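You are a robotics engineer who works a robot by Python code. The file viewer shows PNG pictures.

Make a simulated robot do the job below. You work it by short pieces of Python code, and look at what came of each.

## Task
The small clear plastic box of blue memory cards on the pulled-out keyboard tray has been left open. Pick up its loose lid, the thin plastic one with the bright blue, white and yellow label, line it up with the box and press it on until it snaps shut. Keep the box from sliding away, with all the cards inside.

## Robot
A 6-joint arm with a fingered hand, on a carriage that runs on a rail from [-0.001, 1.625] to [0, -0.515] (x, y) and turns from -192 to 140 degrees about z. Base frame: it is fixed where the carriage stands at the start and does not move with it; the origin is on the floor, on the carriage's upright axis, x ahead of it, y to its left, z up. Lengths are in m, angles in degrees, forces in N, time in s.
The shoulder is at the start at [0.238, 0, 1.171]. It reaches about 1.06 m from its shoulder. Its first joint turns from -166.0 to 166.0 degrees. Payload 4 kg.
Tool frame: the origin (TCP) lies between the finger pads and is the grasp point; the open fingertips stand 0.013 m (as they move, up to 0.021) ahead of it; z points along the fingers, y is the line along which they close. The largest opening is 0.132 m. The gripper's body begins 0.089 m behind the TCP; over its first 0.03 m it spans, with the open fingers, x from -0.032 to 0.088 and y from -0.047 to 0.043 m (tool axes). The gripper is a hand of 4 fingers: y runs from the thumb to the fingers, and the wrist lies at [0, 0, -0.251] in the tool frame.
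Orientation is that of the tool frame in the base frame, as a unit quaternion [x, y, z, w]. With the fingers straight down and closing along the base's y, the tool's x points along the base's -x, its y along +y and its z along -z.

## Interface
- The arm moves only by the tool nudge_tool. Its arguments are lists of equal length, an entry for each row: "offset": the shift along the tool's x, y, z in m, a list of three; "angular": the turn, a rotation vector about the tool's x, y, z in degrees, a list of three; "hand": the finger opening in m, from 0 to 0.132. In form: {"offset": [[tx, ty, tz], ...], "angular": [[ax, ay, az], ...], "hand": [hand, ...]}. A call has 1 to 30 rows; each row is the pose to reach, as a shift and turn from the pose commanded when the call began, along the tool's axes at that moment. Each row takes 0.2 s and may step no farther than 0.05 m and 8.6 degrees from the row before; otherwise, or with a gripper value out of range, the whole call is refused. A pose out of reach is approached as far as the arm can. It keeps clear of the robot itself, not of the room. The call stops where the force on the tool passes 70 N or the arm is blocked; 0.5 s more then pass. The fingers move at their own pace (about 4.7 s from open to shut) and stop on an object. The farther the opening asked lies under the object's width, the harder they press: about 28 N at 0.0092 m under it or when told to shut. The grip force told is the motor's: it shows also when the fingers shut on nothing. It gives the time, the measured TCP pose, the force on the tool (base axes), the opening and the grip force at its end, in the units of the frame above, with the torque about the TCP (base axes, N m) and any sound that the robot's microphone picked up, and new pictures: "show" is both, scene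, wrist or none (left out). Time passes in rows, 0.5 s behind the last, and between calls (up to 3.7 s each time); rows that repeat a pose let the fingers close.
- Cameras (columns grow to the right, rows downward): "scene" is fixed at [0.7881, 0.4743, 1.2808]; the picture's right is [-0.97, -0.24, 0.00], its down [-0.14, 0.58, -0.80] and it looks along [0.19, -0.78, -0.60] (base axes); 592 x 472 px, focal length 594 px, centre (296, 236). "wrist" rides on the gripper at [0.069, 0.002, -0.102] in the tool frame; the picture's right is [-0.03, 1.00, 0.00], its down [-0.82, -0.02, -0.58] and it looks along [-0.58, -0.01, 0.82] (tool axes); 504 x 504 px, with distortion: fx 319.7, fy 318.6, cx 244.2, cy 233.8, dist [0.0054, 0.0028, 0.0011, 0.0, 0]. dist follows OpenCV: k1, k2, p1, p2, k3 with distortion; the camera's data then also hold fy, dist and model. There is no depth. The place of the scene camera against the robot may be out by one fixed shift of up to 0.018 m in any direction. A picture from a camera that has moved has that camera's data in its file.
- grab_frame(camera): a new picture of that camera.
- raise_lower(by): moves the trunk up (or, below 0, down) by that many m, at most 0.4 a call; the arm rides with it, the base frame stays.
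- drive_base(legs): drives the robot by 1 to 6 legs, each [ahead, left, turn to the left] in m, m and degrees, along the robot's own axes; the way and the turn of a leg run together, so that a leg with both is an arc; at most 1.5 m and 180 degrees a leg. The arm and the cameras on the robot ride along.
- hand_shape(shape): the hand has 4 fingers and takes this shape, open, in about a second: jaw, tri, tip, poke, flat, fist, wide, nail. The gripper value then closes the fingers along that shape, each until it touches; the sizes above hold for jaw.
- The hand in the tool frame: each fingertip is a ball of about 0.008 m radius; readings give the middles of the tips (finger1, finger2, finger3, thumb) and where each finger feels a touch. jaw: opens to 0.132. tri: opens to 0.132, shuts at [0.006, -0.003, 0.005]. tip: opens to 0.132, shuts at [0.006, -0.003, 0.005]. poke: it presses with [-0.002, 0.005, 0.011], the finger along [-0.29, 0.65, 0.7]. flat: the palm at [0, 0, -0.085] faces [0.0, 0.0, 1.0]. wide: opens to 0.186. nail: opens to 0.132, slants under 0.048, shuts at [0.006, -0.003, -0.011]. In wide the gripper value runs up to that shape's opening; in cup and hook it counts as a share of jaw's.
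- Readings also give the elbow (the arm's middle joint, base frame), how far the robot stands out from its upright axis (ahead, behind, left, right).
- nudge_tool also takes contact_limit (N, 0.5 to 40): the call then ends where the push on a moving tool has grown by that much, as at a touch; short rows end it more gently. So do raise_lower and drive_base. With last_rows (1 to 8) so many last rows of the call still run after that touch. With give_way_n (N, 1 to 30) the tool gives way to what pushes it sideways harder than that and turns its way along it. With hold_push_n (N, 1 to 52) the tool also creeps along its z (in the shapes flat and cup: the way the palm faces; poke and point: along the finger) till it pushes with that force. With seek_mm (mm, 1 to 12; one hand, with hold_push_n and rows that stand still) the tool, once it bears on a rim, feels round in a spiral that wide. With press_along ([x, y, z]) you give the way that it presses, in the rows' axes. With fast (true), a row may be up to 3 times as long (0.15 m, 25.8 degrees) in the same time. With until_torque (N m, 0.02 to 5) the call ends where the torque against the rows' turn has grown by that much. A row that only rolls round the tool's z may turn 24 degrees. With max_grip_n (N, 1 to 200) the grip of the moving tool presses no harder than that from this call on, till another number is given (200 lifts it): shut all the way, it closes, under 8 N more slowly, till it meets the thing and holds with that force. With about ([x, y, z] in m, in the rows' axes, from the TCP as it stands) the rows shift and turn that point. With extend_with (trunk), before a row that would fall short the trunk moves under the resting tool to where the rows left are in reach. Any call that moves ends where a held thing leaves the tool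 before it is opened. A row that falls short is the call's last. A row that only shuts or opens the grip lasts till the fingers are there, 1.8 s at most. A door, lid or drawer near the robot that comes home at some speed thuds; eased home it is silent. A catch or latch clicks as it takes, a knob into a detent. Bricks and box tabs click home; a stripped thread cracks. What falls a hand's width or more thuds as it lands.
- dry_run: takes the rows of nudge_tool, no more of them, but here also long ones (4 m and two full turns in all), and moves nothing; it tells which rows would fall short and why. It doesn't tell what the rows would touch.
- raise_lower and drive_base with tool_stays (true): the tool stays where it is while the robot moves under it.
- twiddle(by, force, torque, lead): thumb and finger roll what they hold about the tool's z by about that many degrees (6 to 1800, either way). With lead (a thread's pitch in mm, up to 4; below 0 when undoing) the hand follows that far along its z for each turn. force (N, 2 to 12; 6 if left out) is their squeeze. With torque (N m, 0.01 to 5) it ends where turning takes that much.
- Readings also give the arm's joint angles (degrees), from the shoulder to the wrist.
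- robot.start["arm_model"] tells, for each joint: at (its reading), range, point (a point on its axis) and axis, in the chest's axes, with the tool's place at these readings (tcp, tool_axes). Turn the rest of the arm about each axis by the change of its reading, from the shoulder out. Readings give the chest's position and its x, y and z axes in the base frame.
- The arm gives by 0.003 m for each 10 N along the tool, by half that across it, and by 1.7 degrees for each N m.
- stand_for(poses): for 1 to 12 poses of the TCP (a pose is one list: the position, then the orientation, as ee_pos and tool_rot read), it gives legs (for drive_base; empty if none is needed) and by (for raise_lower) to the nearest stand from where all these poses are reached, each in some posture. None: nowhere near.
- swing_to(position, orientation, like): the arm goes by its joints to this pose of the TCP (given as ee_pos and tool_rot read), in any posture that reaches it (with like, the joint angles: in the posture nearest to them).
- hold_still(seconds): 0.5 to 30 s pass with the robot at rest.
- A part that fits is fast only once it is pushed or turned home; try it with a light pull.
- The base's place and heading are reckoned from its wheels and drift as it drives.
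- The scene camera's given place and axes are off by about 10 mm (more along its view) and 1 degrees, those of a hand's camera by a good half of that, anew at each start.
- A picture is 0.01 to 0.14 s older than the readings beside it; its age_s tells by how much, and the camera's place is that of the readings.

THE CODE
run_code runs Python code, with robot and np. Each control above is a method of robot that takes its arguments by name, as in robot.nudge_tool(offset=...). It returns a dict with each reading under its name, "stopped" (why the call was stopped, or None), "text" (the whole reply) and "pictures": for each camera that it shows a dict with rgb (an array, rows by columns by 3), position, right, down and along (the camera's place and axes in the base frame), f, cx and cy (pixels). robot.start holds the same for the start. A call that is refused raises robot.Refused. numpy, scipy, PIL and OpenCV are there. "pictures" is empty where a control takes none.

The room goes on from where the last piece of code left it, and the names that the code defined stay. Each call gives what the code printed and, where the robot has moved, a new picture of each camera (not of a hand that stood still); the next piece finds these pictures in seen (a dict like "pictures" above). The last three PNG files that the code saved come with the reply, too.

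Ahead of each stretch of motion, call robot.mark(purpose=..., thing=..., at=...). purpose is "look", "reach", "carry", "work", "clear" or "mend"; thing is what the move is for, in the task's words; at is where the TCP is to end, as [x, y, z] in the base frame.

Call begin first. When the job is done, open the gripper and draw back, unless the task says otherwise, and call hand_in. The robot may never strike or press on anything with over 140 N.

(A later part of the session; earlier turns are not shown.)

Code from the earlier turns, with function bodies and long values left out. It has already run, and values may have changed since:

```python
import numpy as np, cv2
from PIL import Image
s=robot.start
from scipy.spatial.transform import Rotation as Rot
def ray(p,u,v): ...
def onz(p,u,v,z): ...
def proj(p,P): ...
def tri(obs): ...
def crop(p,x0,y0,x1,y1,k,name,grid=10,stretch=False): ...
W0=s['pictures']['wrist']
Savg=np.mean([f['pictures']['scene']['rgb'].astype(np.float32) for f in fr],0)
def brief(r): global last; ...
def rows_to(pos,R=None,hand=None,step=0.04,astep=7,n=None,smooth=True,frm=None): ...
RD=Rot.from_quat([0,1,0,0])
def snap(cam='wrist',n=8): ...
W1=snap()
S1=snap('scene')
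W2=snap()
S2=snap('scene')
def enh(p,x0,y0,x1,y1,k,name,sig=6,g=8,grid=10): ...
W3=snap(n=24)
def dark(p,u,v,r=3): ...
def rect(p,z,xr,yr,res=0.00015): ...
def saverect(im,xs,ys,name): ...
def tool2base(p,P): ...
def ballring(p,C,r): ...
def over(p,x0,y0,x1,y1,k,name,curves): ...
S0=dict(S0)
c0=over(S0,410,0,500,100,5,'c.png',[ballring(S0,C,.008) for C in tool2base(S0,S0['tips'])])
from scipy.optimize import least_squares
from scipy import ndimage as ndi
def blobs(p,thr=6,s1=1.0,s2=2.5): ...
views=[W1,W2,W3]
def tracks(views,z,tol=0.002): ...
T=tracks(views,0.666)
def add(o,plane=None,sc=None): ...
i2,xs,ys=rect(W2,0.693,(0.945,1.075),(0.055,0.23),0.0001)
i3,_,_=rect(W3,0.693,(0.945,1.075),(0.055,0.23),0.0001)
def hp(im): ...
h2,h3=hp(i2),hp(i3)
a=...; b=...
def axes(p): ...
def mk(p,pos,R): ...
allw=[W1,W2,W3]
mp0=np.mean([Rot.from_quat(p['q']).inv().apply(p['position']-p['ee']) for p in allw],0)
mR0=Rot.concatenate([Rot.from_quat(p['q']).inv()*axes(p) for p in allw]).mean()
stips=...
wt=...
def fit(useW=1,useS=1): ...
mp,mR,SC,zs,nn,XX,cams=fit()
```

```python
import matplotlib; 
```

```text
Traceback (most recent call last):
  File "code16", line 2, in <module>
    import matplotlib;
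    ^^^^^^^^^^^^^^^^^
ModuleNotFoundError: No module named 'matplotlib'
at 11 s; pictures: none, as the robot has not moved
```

```python
def plot(series,name=None,W=600,H=300,title=''):
    c=np.full((H,W,3),255,np.uint8);cols=[(220,0,0),(0,150,0),(0,0,220),(0,0,0)]
    x0,x1=series[0][0][0],series[0][0][-1]
    for m in range(int(np.ceil(x0*1000)),int(np.floor(x1*1000))+1):
        X=int((m/1000-x0)/(x1-x0)*(W-1));cv2.line(c,(X,0),(X,H),(225,225,225) if m%2 else (190,190,190),1)
        if m%2==0: cv2.putText(c,str(m),(X-14,H-4),0,.36,(0,0,0),1)
    for k,(x,y) in enumerate(series):
        y=(y-y.min())/(np.ptp(y)+1e-6);cv2.polylines(c,[np.stack([(x-x0)/(x1-x0)*(W-1),(H-25)-y*(H-45)],1).astype(np.int32)],False,cols[k],1,cv2.LINE_AA)
    cv2.putText(c,title,(5,14),0,.5,(0,0,0),1);cv2.rectangle(c,(0,0),(W-1,H-1),(0,0,0));return c
def prof(c,z,xr,yr,ax):
    im,xs,ys=rect(c,z,xr,yr,0.0001);g=im[...,2]
    return (ys,np.median(g,0)) if ax=='y' else (xs,np.median(g,1))
z=0.674
P=[plot([prof(c,z,(0.985,1.05),(-0.088,-0.070),'y') for c in cams[:2]],title='-y'),
plot([prof(c,z,(0.985,1.05),(0.022,0.040),'y') for c in cams],title='+y'),
plot([prof(c,z,(0.960,0.977),(-0.065,0.015),'x') for c in cams[:2]],title='near'),
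plot([prof(c,z,(1.052,1.071),(-0.03,0.02),'x') for c in cams[:2]],title='far')]
Image.fromarray(np.vstack([np.hstack(P[:2]),np.hstack(P[2:])])).save('a.png')
im,xs,ys=rect(cams[2],0.6849,(0.95,1.08),(0.055,0.23));saverect(im,xs,ys,'b.png')
im,xs,ys=rect(SC,z,(0.95,1.085),(-0.1,0.05));saverect((im-110)*3,xs,ys,'c.png')
L=np.array([onz(cams[2],*uv,0.6849) for uv in [(155.5,79.3),(352.2,74.3),(330.5,217.5),(179.5,221.3)]]);print(L,L.mean(0))
```

```text
[[0.9717 0.0964 0.6849]
 [0.9718 0.1936 0.6849]
 [1.0557 0.1941 0.6849]
 [1.0564 0.0963 0.6849]] [1.0139 0.1451 0.6849]
at 11 s; pictures: a.png, b.png, c.png
```

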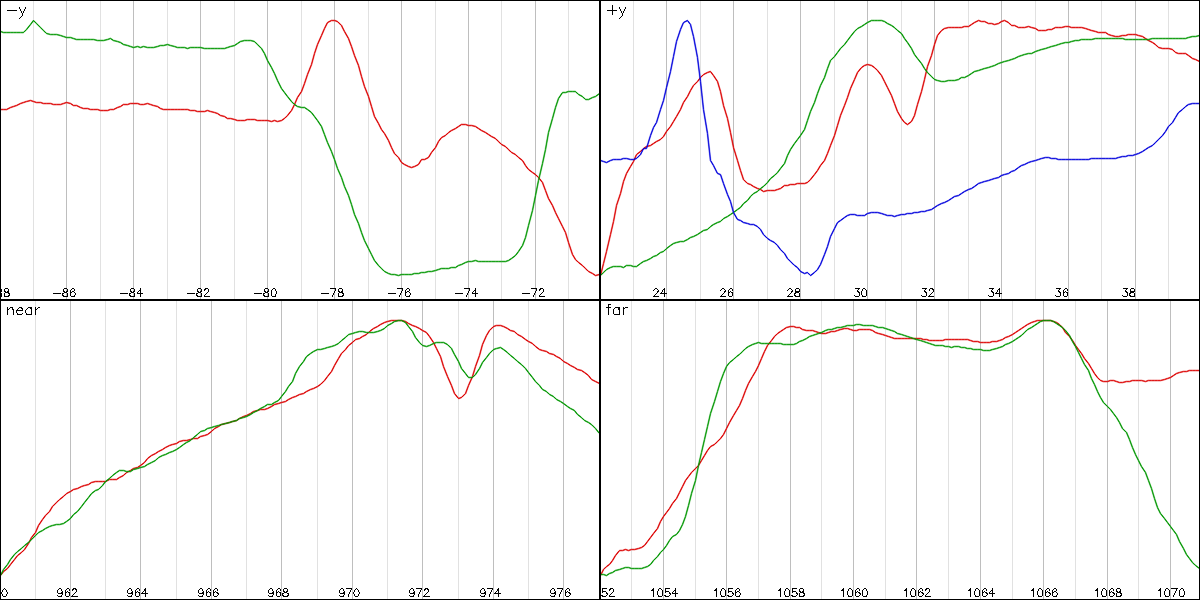

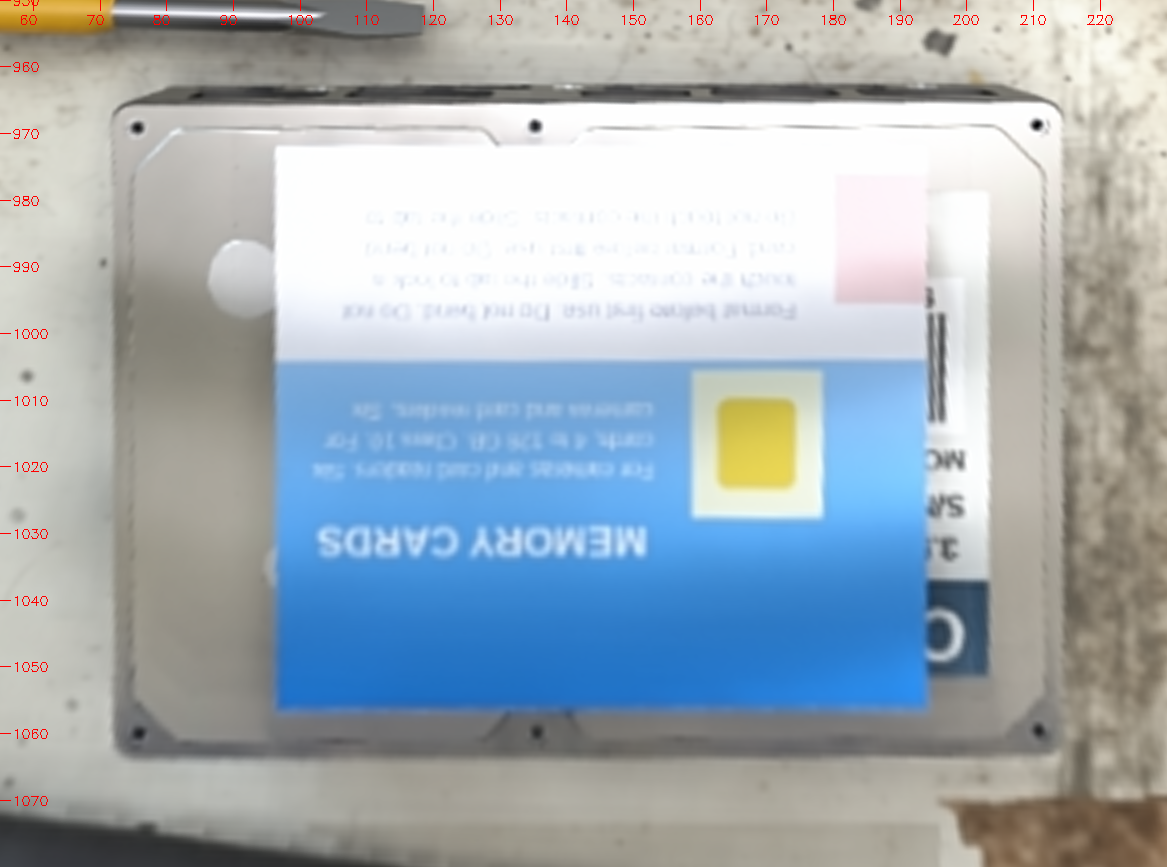

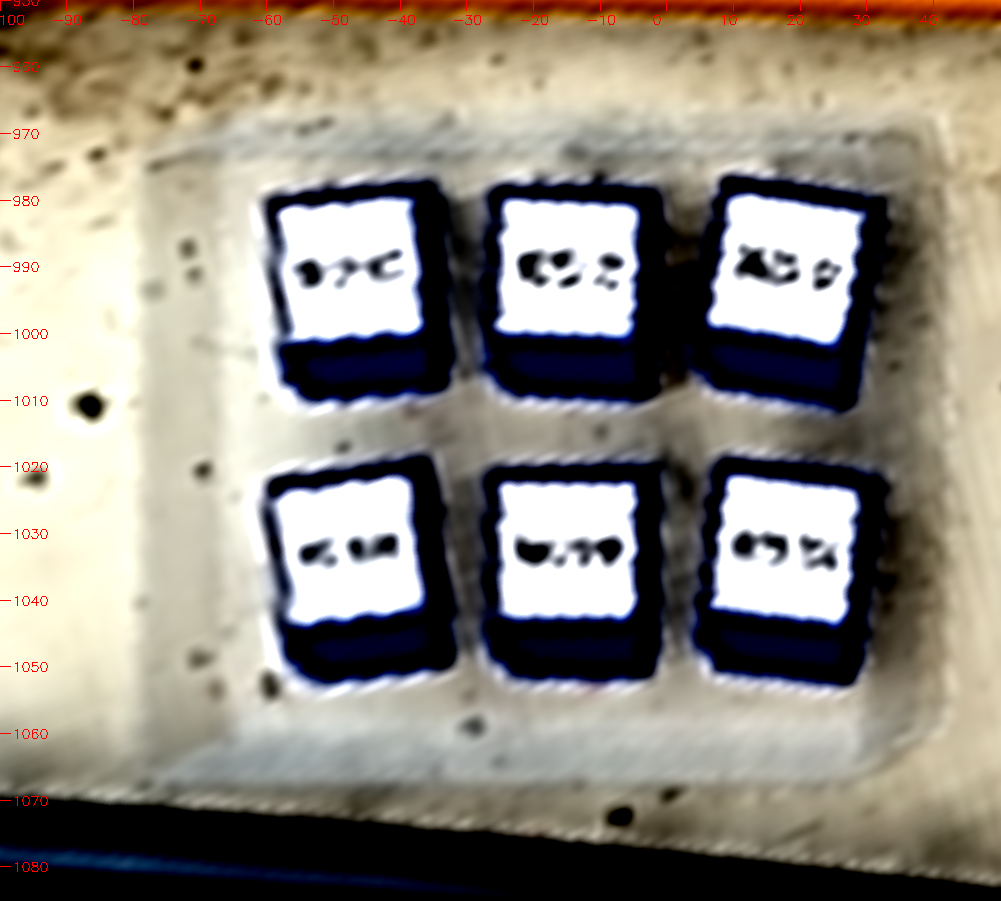

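```python
def wcam(p):
    R=Rot.from_quat(p['q']);return mk(p,p['ee']+R.apply(mp),R*mR)
robot.mark(purpose='reach',thing='loose lid with the blue, white and yellow label',at=[1.014,0.145,0.694])
cur=W3['ee']+nn[2,:3]
rows=rows_to([1.0139,0.1451,0.706],None,0.122,n=7,frm=(cur,RD))
r=robot.nudge_tool(**rows);brief(r)
W4=snap();c4=wcam(W4)
crop(W4,0,0,504,504,2,'a.png',grid=20)
im,xs,ys=rect(c4,0.6849,(0.95,1.08),(0.055,0.23));saverect(im,xs,ys,'b.png')
```

```text
{'stopped': None, 'clock': 12.6, 'ee_pos': [1.0139, 0.1434, 0.7042], 'tool_rot': [0.0, 1.0, -0.001, -0.004], 'ft_force': [0.0, 0.9, -0.2], 'ft_torque': [0.0, 0.0, 0.01], 'width': 0.1201, 'grasp_force': 0.2}
    fingertips: [[0.0177, 0.0692, 0.0049], [-0.0177, 0.0695, 0.0053], [-0.0184, -0.0688, 0.0044], [0.018, -0.0689, 0.0047]]
    joint angles: [-11.7, 54.5, 0.0, 66.7, 0.0, 59.3, -78.3]
    joints allow a turn about the tool's z of: [250.0, -90.0]
    trunk travel left (down, up): [-0.217, 0.412]
    chest position: [0.3198, -0.0014, 0.9029]
at 13 s; pictures: scene, wrist, a.png, b.png
```

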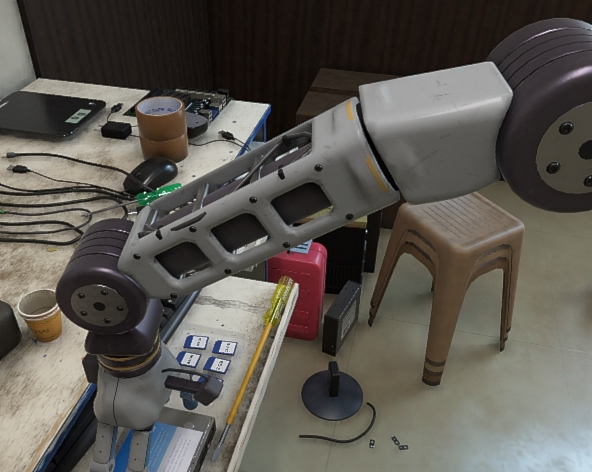

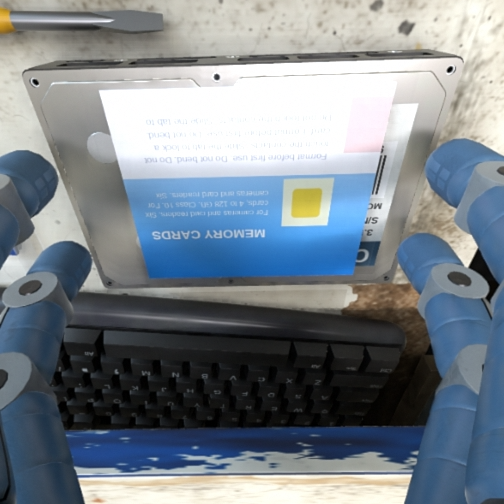

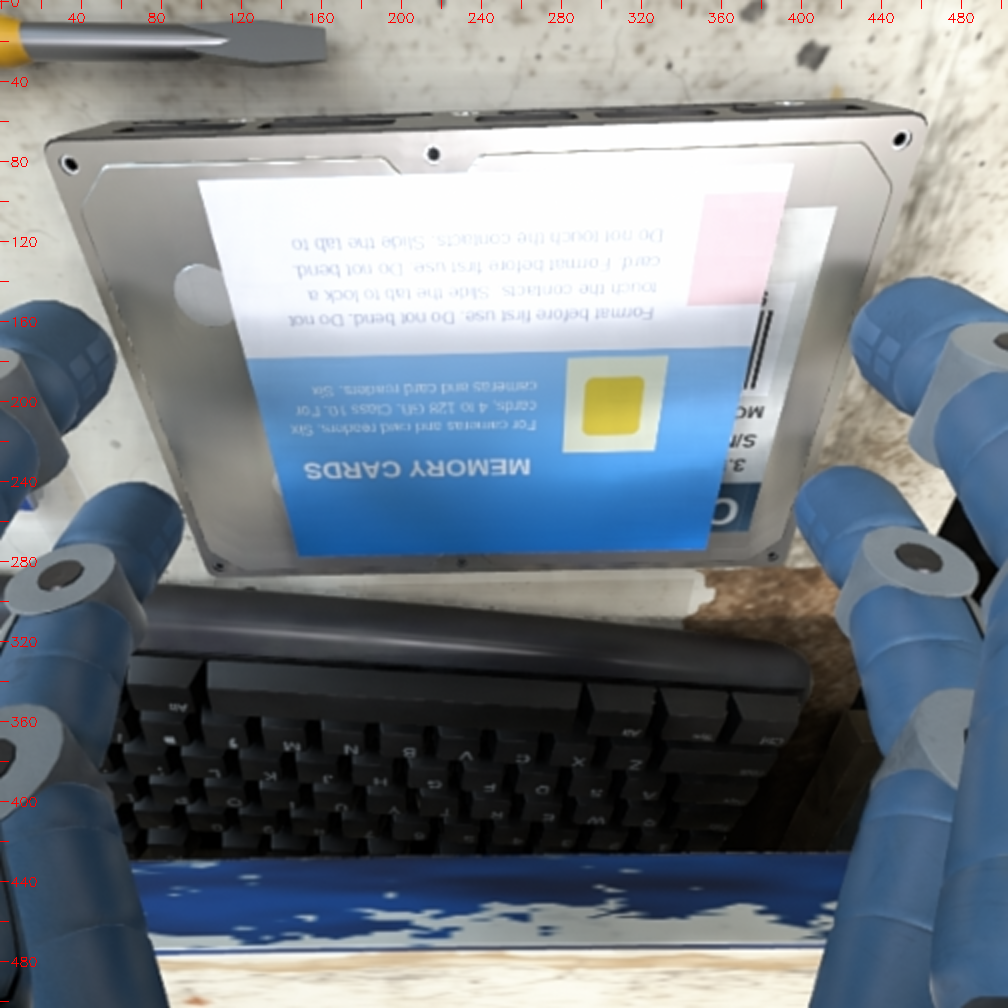

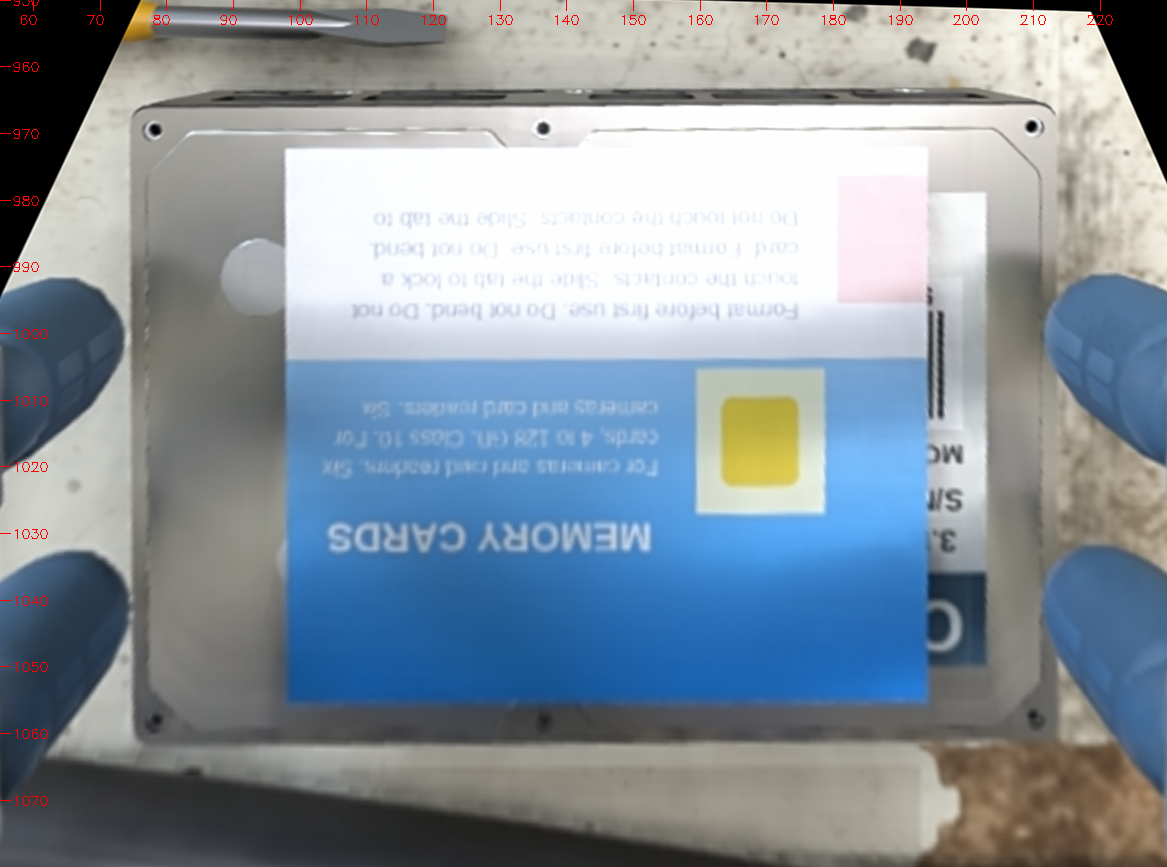

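```python
def undist(p,uv):
    K=np.array([[p['f'],0,p['cx']],[0,p.get('fy',p['f']),p['cy']],[0,0,1.]])
    return cv2.undistortPoints(np.array(uv,float).reshape(-1,1,2),K,np.array(p['dist'],float))[:,0]
def redist(p,xy):
    K=np.array([[p['f'],0,p['cx']],[0,p.get('fy',p['f']),p['cy']],[0,0,1.]])
    return cv2.projectPoints(np.c_[xy,np.ones(len(xy))],np.zeros(3),np.zeros(3),K,np.array(p['dist'],float))[0][:,0]
def quad(p,Q,w=3):
    Q=np.array(Q,float);im=p['rgb'].astype(np.float32)
    for it in range(2):
        lines=[]
        for k in range(4):
            a,b=Q[k],Q[(k+1)%4];d=(b-a)/np.linalg.norm(b-a);nrm=np.array([-d[1],d[0]]);pts=[];wt_=[]
            ss=np.arange(-w,w+.01,.1)
            for t in np.linspace(.04,.96,60):
                c=a+(b-a)*t;P=c+np.outer(ss,nrm)
                v=np.stack([ndi.map_coordinates(im[...,ch],[P[:,1],P[:,0]],order=1) for ch in range(3)],1)
                g=np.linalg.norm(ndi.gaussian_filter1d(v,5,axis=0,order=1,mode='nearest'),axis=1);i=g.argmax()
                if 2<i<len(ss)-3 and g[i]>0.3: pts.append(P[i])
            U=undist(p,pts).astype(np.float32)*320
            vx,vy,x0,y0=cv2.fitLine(U,cv2.DIST_WELSCH,0.6,.001,.001).ravel().astype(float);lines.append(np.cross([x0/320,y0/320,1],[x0/320+vx,y0/320+vy,1]))
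        C=np.array([np.cross(lines[k-1],lines[k]) for k in range(4)]);Q=redist(p,C[:,:2]/C[:,2:]);w=min(w,2.5)
    return Q
Q3=quad(W3,[(155.5,79.3),(352.2,74.3),(330.5,217.5),(179.5,221.3)]);Q4=quad(W4,[(99,90),(396.5,81),(352,274),(148.5,277.5)]);print(Q3,Q4)
views.append(W4)
dr=[t for t in T if t['plane']=='drive']
for t,uv in zip(dr,[(35,81.5),(216.5,77),(109,283),(230.5,281)]): t['o'][3]=np.array(dark(W4,*uv,4 if uv[1]<100 else 2)[1:])
add({2:dark(W3,388.5,66.3)[1:],3:dark(W4,450,69,4)[1:]},'drive');add({2:dark(W3,355.5,222,2)[1:],3:dark(W4,386,277.5,2)[1:]},'drive')
for a,b in zip(Q3,Q4): add({2:a,3:b},'label')
mp,mR,SC,zs,nn,XX,cams=fit()
LAB=XX[-4:];print(LAB,LAB.mean(0));print('true pose',W4['ee']+nn[3,:3],(Rot.from_rotvec(nn[3,3:])*Rot.from_quat(W4['q'])).as_quat())
W4b=snap(n=24);print(W4b['position'],W4['position'])
im,xs,ys=rect(dict(cams[3],rgb=W4b['rgb']),zs['label'],(0.95,1.08),(0.055,0.23))
g=im.mean(2);saverect(128+cv2.Sobel(cv2.GaussianBlur(g,(0,0),sigmaX=1.5,sigmaY=6),cv2.CV_32F,1,0)/8*400,xs,ys,'a.png')
saverect(128+cv2.Sobel(cv2.GaussianBlur(g,(0,0),sigmaX=8,sigmaY=1),cv2.CV_32F,0,1)/8*100,xs,ys,'b.png')
```

```text
[[155.0492  79.4618]
 [353.042   74.0435]
 [330.3152 218.2849]
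 [179.7181 221.1638]] [[ 98.2292  89.7275]
 [396.7753  81.008 ]
 [352.4078 274.4898]
 [149.0713 278.0588]]
mount [-0.0055  0.0001  0.0094] [-0.3533  0.1136 -0.0244] scene [-0.013   0.0132  0.0123] [ 0.2619  0.81   -0.445 ] {'tray': np.float64(0.6563276219695647), 'drive': np.float64(0.6798440011444116), 'label': np.float64(0.6842502840418373)}
[[-0.0002  0.     -0.0008  0.     -0.0001 -0.0005]
 [ 0.0008  0.0006 -0.0004 -0.     -0.      0.0002]
 [-0.      0.      0.0002 -0.0014  0.0001  0.0004]
 [-0.0004 -0.0005  0.0009  0.0007  0.      0.    ]]
{'pix': 0.67, 'sc': 0.64, 'pl': 0.22, 'st': 0.98, 'wt': 0.43, 'pr': 0.7}
[[0.972  0.0964 0.6842]
 [0.9717 0.1942 0.6842]
 [1.0565 0.1943 0.6842]
 [1.0566 0.0967 0.6842]] [1.0142 0.1454 0.6842]
true pose [1.0135 0.1429 0.7051] [-0.      1.     -0.0006 -0.004 ]
[0.9459 0.1464 0.807 ] [0.9459 0.1464 0.807 ]
at 13 s; pictures: a.png, b.png
```

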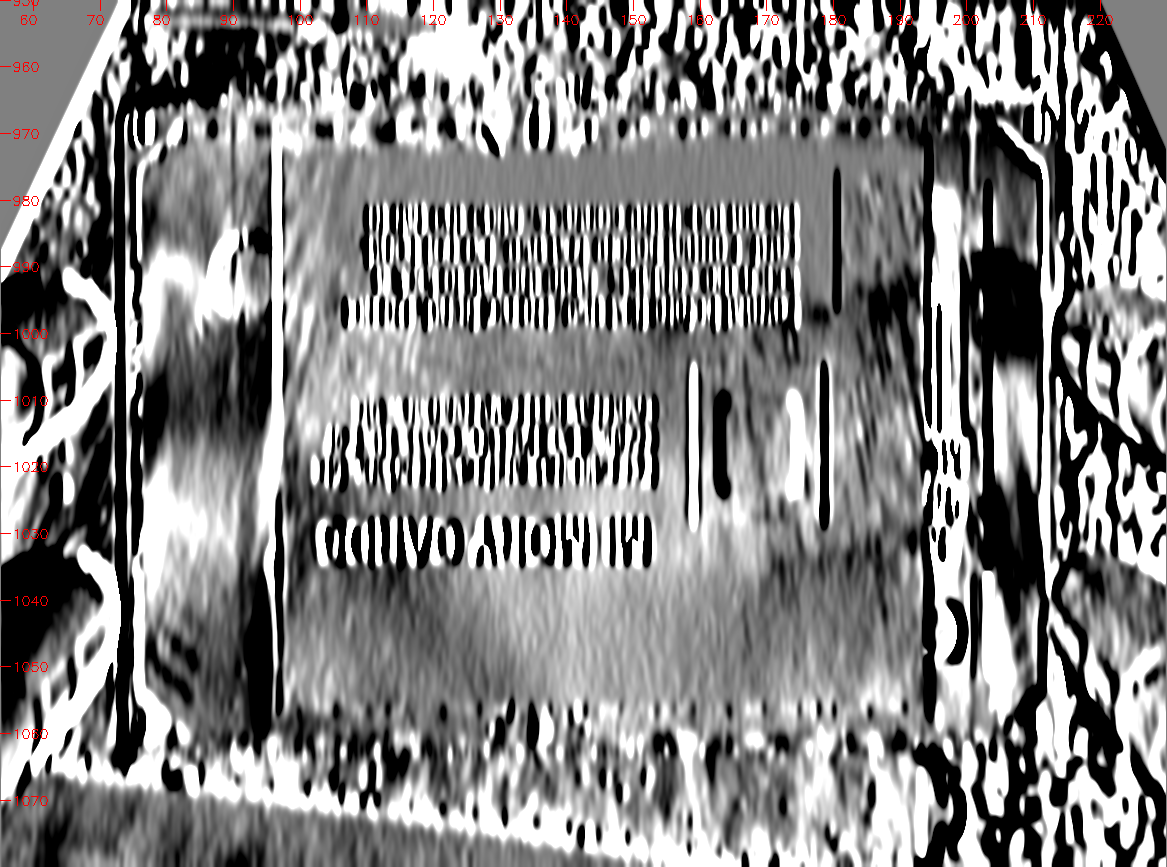

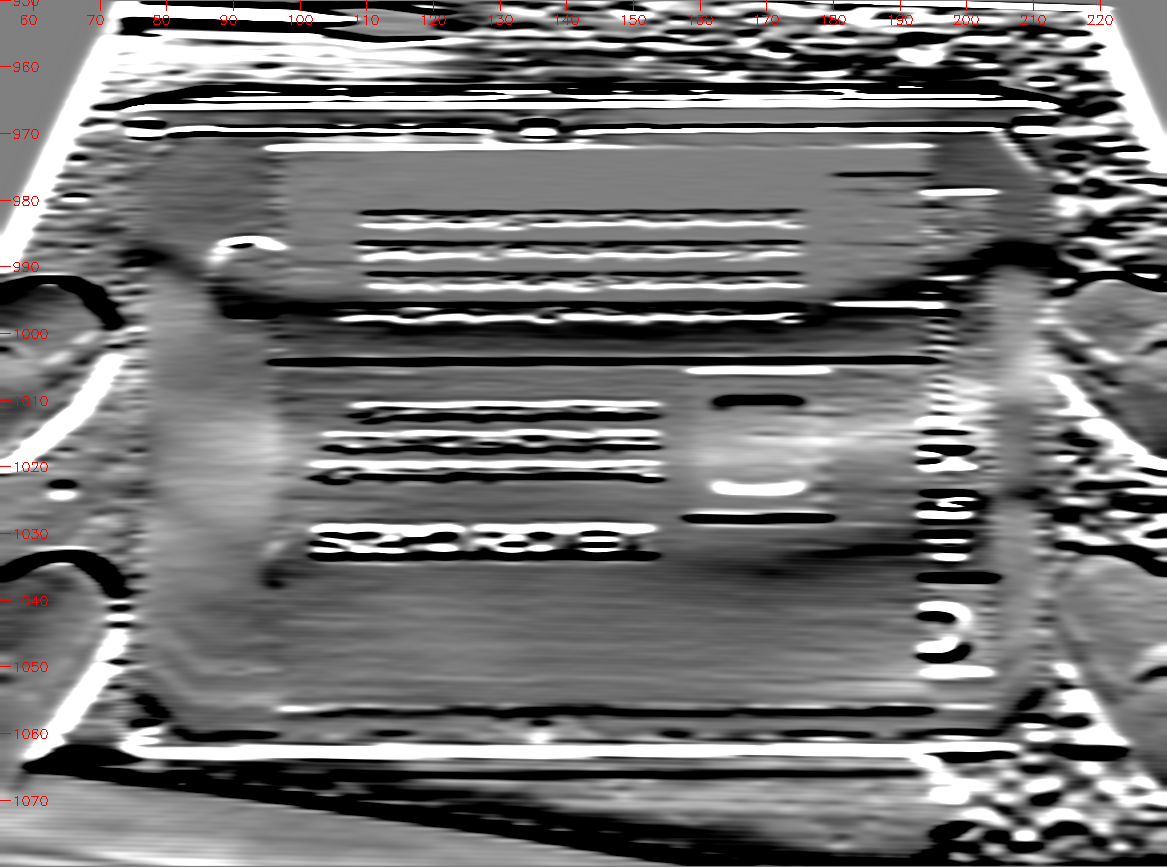

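```python
cur=W4['ee']+nn[3,:3];Rc=Rot.from_quat(W4['q'])
def path(pts,frm,R=None,hand=None,rfrac=None):
    p0,R0=frm;n=len(pts)
    rv=np.zeros(3) if R is None else (R0.inv()*R).as_rotvec(degrees=True)
    if rfrac is None: rfrac=np.arange(1,n+1)/n
    h=[float(x) for x in (hand if np.ndim(hand) else [hand]*n)]
    return dict(offset=[R0.inv().apply(np.array(p)-p0).tolist() for p in pts],angular=[(rv*a).tolist() for a in rfrac],hand=h)
zsq=[0.703,0.7005,0.698,0.6965,0.6955,0.6945,0.6937,0.693,0.6923,0.6916,0.691,0.6903,0.6896,0.689]
fr_=np.clip(np.arange(1,len(zsq)+1)/3,0,1)
pts=[[cur[0]+(1.0142-cur[0])*a,cur[1]+(0.1450-cur[1])*a,z] for a,z in zip(fr_,zsq)]
r=robot.nudge_tool(**path(pts,(cur,Rc),RD,0.1185,fr_),contact_limit=3);brief(r)
W5=snap();c5=wcam(W5)
Q5=quad(W5,proj(c5,LAB),w=5)
def pnp(p,X,uv,c0):
    def f(x):
        return (proj(mk(p,c0['position']+x[:3],Rot.from_rotvec(x[3:])*axes(c0)),X)-uv).ravel()
    o=least_squares(f,np.zeros(6),x_scale=1e-3,loss='soft_l1',f_scale=.3)
    c=mk(p,c0['position']+o.x[:3],Rot.from_rotvec(o.x[3:])*axes(c0))
    R=axes(c)*mR.inv();return c,c['position']-R.apply(mp),R,np.sqrt(np.mean(o.fun**2))
DR=np.array([XX[k] for k,t in enumerate(T) if t['plane']=='drive'])
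c5,e5,R5,er=pnp(W5,LAB,Q5,c5)
uv=np.array([dark(W5,*u,4 if u[1]<100 else 2)[1:] for u in proj(c5,DR)])
c5,e5,R5,er=pnp(W5,np.vstack([LAB,DR]),np.vstack([Q5,uv]),c5);print(e5,(R5*RD.inv()).as_rotvec(degrees=True),er)
```

```text
{'stopped': "stopped in row 9: the force on the tool changed by as much as was asked; the commanded pose now lies on the row's line, as far along as the tool got", 'clock': 14.9, 'ee_pos': [1.0148, 0.1469, 0.6931], 'tool_rot': [0.0, 1.0, 0.0, 0.001], 'ft_force': [0.0, -0.4, -0.2], 'ft_torque': [0.04, -0.02, -0.01], 'width': 0.1188, 'grasp_force': 0.0}
    fingertips: [[0.0176, 0.0666, 0.0043], [-0.0182, 0.068, 0.0055], [-0.0183, -0.0667, 0.0048], [0.0178, -0.0666, 0.0041]]
    joint angles: [-12.0, 55.2, 0.0, 67.2, 0.0, 57.6, -78.0]
    joints allow a turn about the tool's z of: [250.0, -90.0]
    trunk travel left (down, up): [-0.218, 0.411]
    chest position: [0.3197, -0.0014, 0.9029]
    stopped in row 9: the force on the tool changed by as much as was asked; the commanded pose now lies on the row's line, as far along as the tool got
Traceback (most recent call last):
  File "code20", line 23, in <module>
    uv=np.array([dark(W5,*u,4 if u[1]<100 else 2)[1:] for u in proj(c5,DR)])
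                 ~~~~^^^^^^^^^^^^^^^^^^^^^^^^^^^^
  File "code10", line 13, in dark
    w=g[v0-r:v0+r+1,u0-r:u0+r+1];w=np.clip((w.min()+np.median(w))/2+.2*(np.median(w)-w.min())-w,0,None)
                                            ~~~~~^^
ValueError: zero-size array to reduction operation minimum which has no identity
at 15 s; pictures: scene, wrist
```

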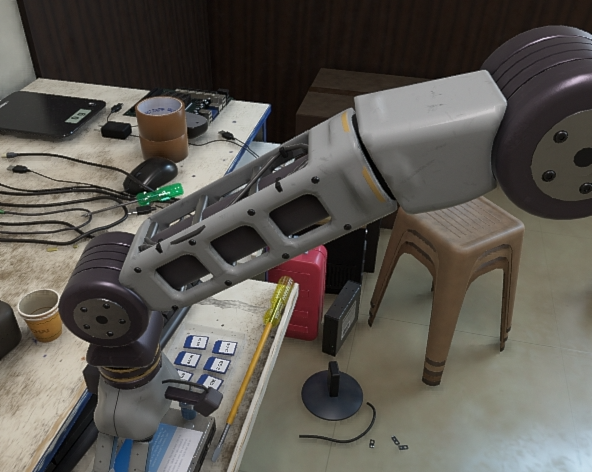

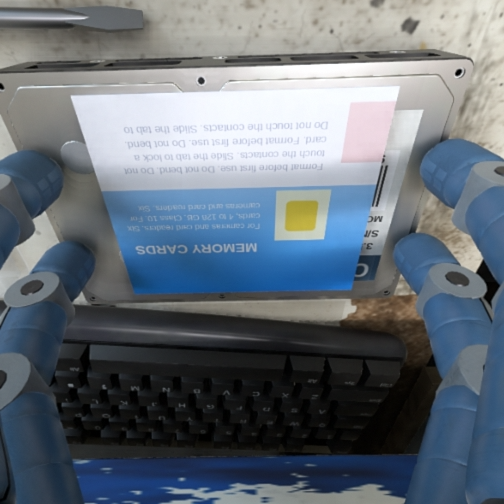

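```python
def loc_drive(W,Q):
    c,e,R,er=pnp(W,LAB,Q,wcam(W))
    U=proj(c,DR);ok=(U[:,0]>10)&(U[:,0]<494)
    uv=np.array([dark(W,*u,4 if u[1]<100 else 2)[1:] for u in U[ok]])
    return pnp(W,np.vstack([LAB,DR[ok]]),np.vstack([Q,uv]),c)
c5,e5,R5,er=loc_drive(W5,Q5);print(e5,(R5*RD.inv()).as_rotvec(degrees=True),er)
```

```text
[1.0142 0.1466 0.6937] [ 0.1499 -0.0604  0.0074] 0.3338770688124735
at 15 s; pictures: none, as the robot has not moved
```

```python
n=8
r=robot.nudge_tool(offset=[[0,0,0]]*n,angular=[[0,0,0]]*n,hand=[0.1185]*3+[0.100]*5,hold_push_n=3,max_grip_n=10);brief(r)
W6=snap();Q6=quad(W6,Q5,w=6);print(Q6-Q5)
crop(W6,0,0,504,400,2.4,'a.png',grid=20)
```

```text
{'stopped': None, 'clock': 18.0, 'ee_pos': [1.0149, 0.1474, 0.6957], 'tool_rot': [0.0, 1.0, 0.001, 0.001], 'ft_force': [0.4, 0.0, 2.2], 'ft_torque': [-0.01, -0.02, 0.02], 'width': 0.095, 'grasp_force': 0.1}
    mean force: [-0.08, 0.67, 3.68]
    fingertips: [[0.0176, 0.0561, 0.0061], [-0.0177, 0.0556, 0.0056], [-0.0185, -0.0516, 0.0065], [0.0176, -0.0577, 0.0058]]
    touch: [[0.0184, 0.0565, 0.0128], [-0.0176, 0.0558, 0.0124], [-0.0179, -0.0522, 0.013], -]
    joint angles: [-12.0, 55.0, 0.0, 67.1, 0.0, 57.8, -78.1]
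    joints allow a turn about the tool's z of: [250.0, -90.0]
    trunk travel left (down, up): [-0.218, 0.411]
    chest position: [0.3197, -0.0014, 0.9029]
[[-8.4258 -3.0567]
 [ 7.8878 -8.9242]
 [ 5.348   4.1692]
 [ 5.7247  4.5893]]
at 18 s; pictures: scene, wrist, a.png
```

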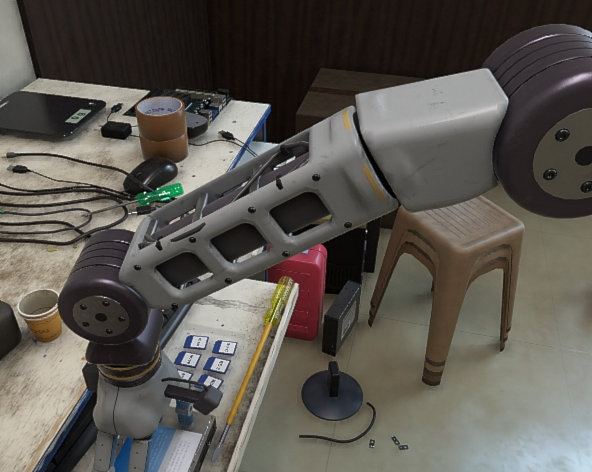

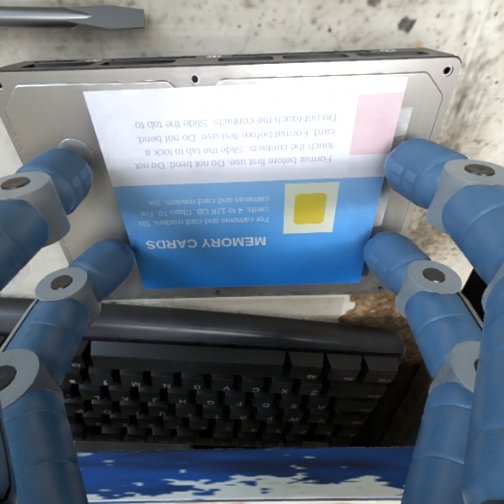

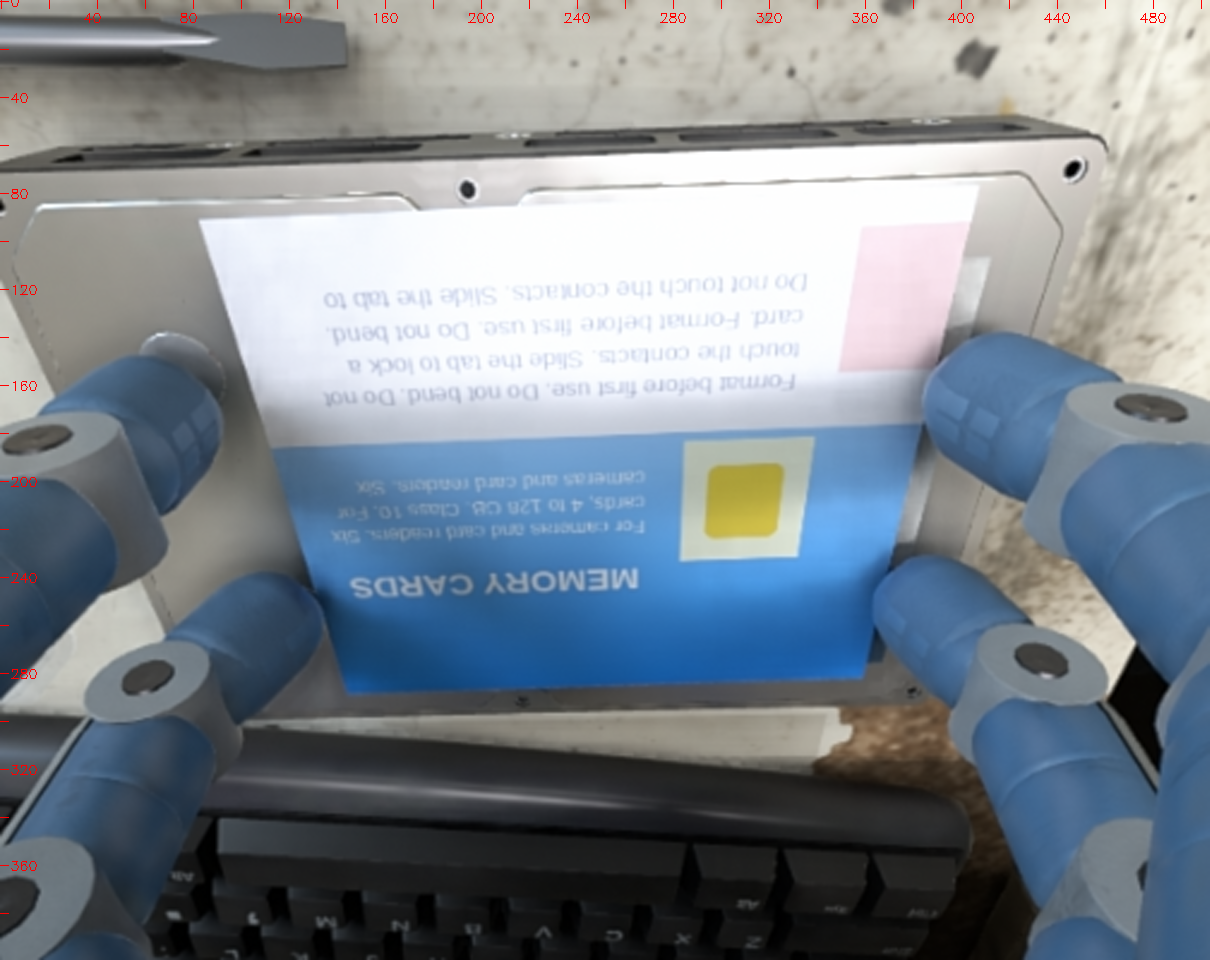

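```python
W6=snap(n=24)
Q6=quad(W6,[(82.5,91),(407.5,76),(359,282.5),(143.5,288)],w=3);print(Q6)
c=wcam(W6);U=proj(c,DR);print(U)
idx=[1,3,4,5]
uv=np.array([dark(W6,*u,r_)[1:] for u,r_ in [((194.5,78.5),4),((217,292),2),((447,70),4),((380,288),2)]])
c6,e6,R6,er=pnp(W6,DR[idx],uv,c);print(e6,(R6*RD.inv()).as_rotvec(degrees=True),er)
LC=LAB.mean(0);LM=LAB-LC
def lidpose(c,Q,guess):
    o=least_squares(lambda x:(proj(c,x[:3]+Rot.from_rotvec(x[3:]).apply(LM))-Q).ravel(),np.r_[guess,0,0,0],x_scale=1e-3)
    return o.x[:3],np.degrees(o.x[3:]),np.abs(o.fun).max()
print(lidpose(c6,Q6,LC));print(e6+R6.apply(W6['tips']))
im,xs,ys=rect(c6,zs['label'],(0.95,1.08),(0.055,0.23));saverect(im,xs,ys,'b.png')
g=im.mean(2);saverect(128+cv2.Sobel(cv2.GaussianBlur(g,(0,0),sigmaX=1.5,sigmaY=6),cv2.CV_32F,1,0)/8*400,xs,ys,'a.png')
S6=snap('scene',16);crop(S6,80,385,230,472,8,'c.png')
```

```text
[[ 82.4107  92.2408]
 [408.8711  71.8754]
 [358.8197 282.2412]
 [144.3941 288.7188]]
[[  0.8387  82.5433]
 [198.8692  76.9552]
 [ 92.4325 293.7572]
 [220.1093 291.0606]
 [452.6742  68.7058]
 [383.0838 287.4675]]
[1.0144 0.1488 0.6961] [ 0.2314 -0.1506 -0.0477] 0.08971620353965158
(array([1.0127, 0.1512, 0.6842]), array([ 0.2381, -0.2404,  1.2126]), np.float64(1.9177490239738404))
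[[0.9969 0.205  0.6902]
 [1.0322 0.2044 0.6908]
 [1.0329 0.0972 0.6894]
 [0.9968 0.0912 0.69  ]]
at 18 s; pictures: b.png, a.png, c.png
```

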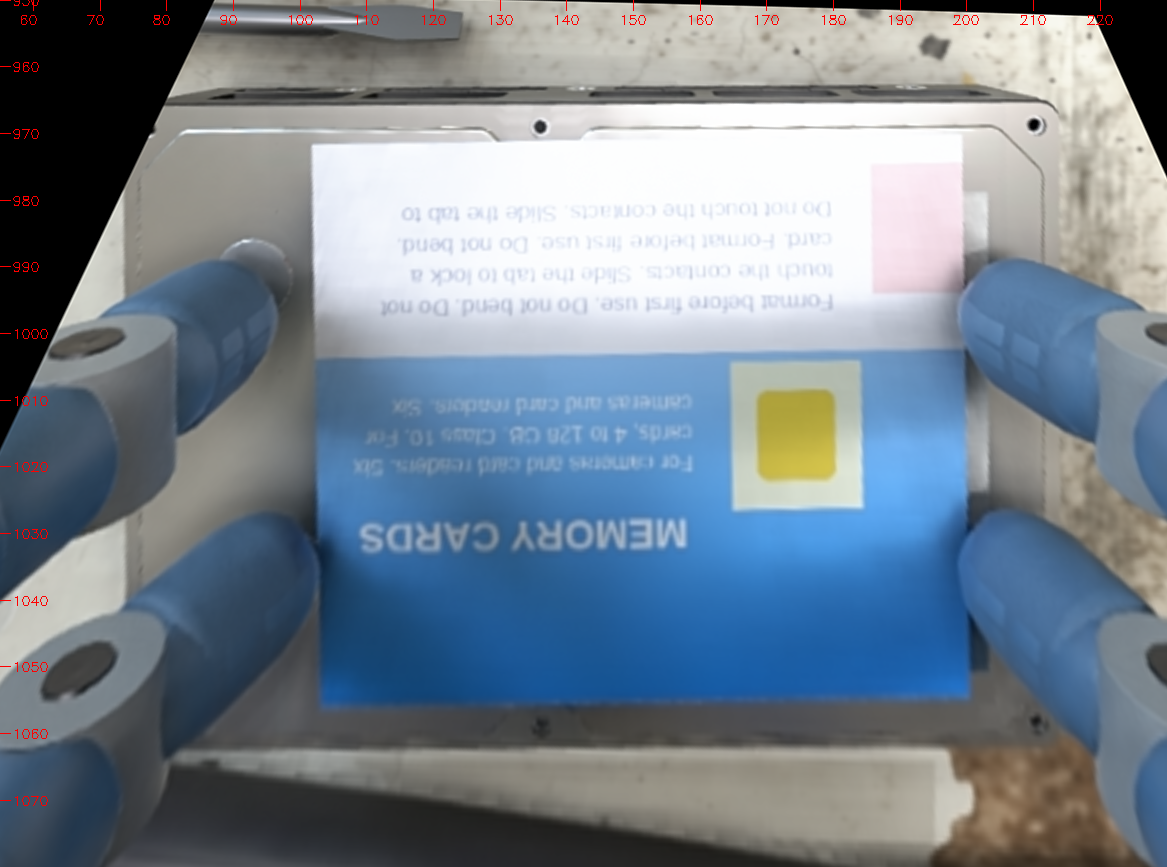

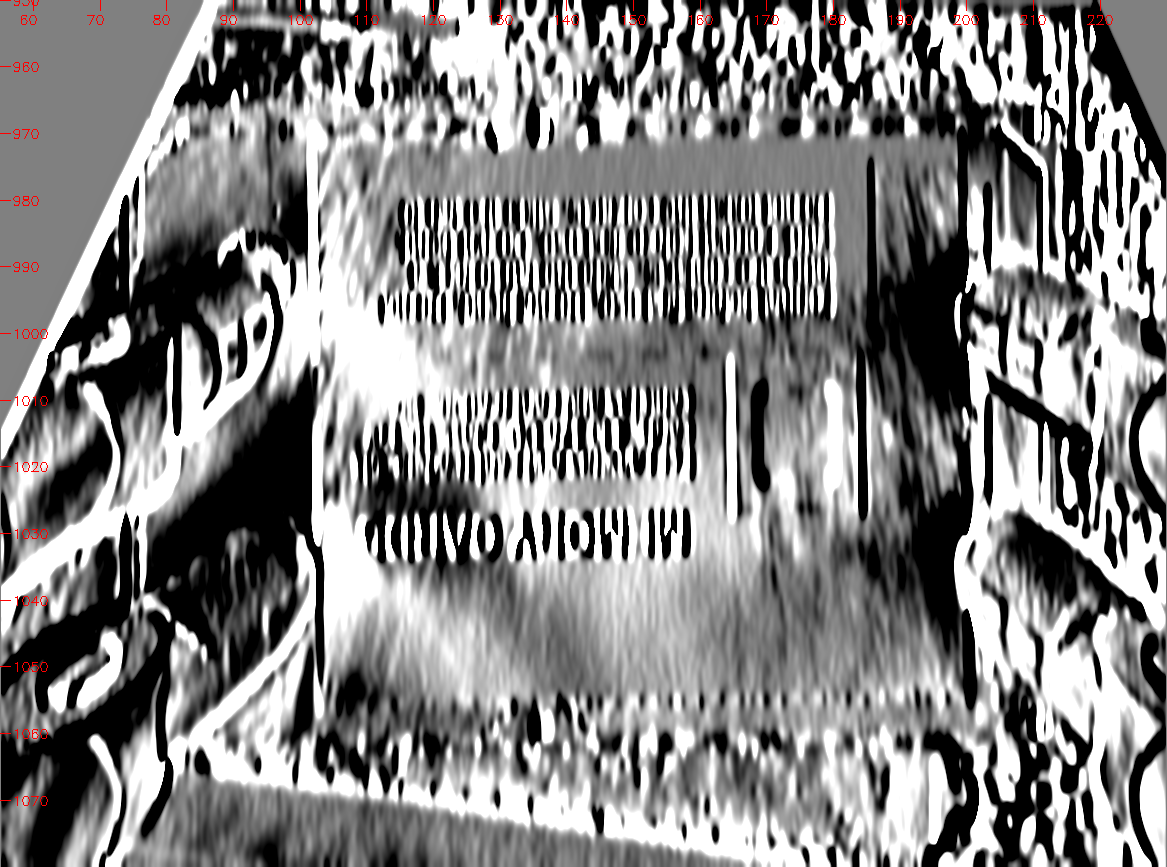

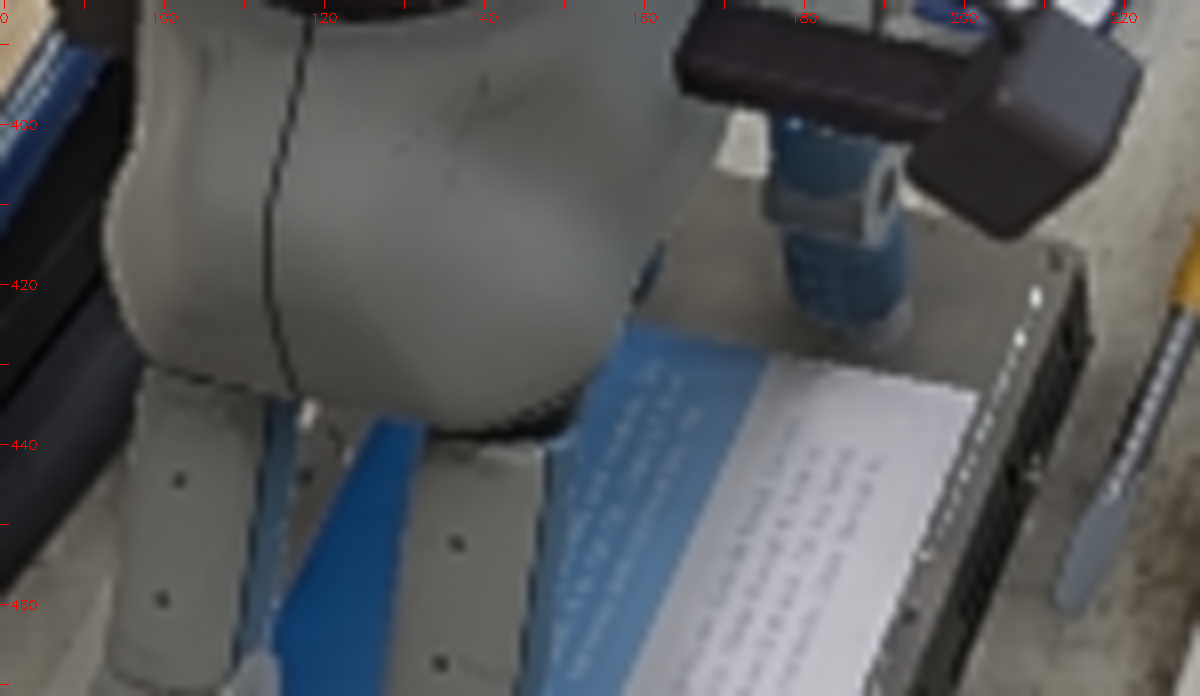

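```python
W0=dict(W0);W0['ee']=np.array(s['ee_pos']);W0['q']=np.array(s['tool_rot']);c0=wcam(W0)
print('lip corner',tri([(SC,297,283.5),(c0,434.5,205)]))
print('desk corner',tri([(SC,270.5,104),(c0,126,344)]))
crop(Savg,190,265,310,472,6,'a.png')
# drive-top height from the round sticker and cover outline
def best_z(ca,cb,xr,yr):
    out=[]
    for z in np.arange(0.677,0.686,0.0002):
        a=rect(ca,z,xr,yr,0.0002)[0].mean(2);b=rect(cb,z,xr,yr,0.0002)[0].mean(2)
        f=lambda g:np.hypot(cv2.Sobel(cv2.GaussianBlur(g,(0,0),1.5),5,1,0),cv2.Sobel(cv2.GaussianBlur(g,(0,0),1.5),5,0,1))
        out.append((np.corrcoef(f(a).ravel(),f(b).ravel())[0,1],z))
    return max(out)
print('sticker',best_z(cams[1],cams[3],(0.983,1.0),(0.08,0.0915)),best_z(cams[1],cams[2],(0.983,1.0),(0.08,0.0915)))
print('outline',best_z(cams[1],cams[3],(0.968,0.978),(0.076,0.085)))
print('lid text',best_z(cams[1],cams[3],(1.008,1.036),(0.1,0.14)))
for z in (0.680,0.682): print('near edge',[onz(c6,*uv,z) for uv in [(100,68.5),(250,63),(400,57)]])
crop(W6,150,40,300,110,8,'b.png')
```

```text
lip corner (array([ 0.9264, -0.2238,  0.65  ]), [np.float64(0.005874655533564275), np.float64(0.005874655533564431)])
desk corner (array([ 1.0986, -0.6798,  0.7472]), [np.float64(0.0014144880378830185), np.float64(0.0014144880378828585)])
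sticker (np.float64(0.5945959488606768), np.float64(0.6823999999999995)) (np.float64(0.6772387756506436), np.float64(0.6823999999999995))
outline (np.float64(0.8337906216738072), np.float64(0.6813999999999996))
lid text (np.float64(0.8842735290712544), np.float64(0.6841999999999993))
near edge [array([0.9662, 0.1071, 0.68  ]), array([0.9658, 0.1526, 0.68  ]), array([0.9654, 0.1974, 0.68  ])]
near edge [array([0.9659, 0.1079, 0.682 ]), array([0.9655, 0.1526, 0.682 ]), array([0.9651, 0.1966, 0.682 ])]
at 18 s; pictures: a.png, b.png
```

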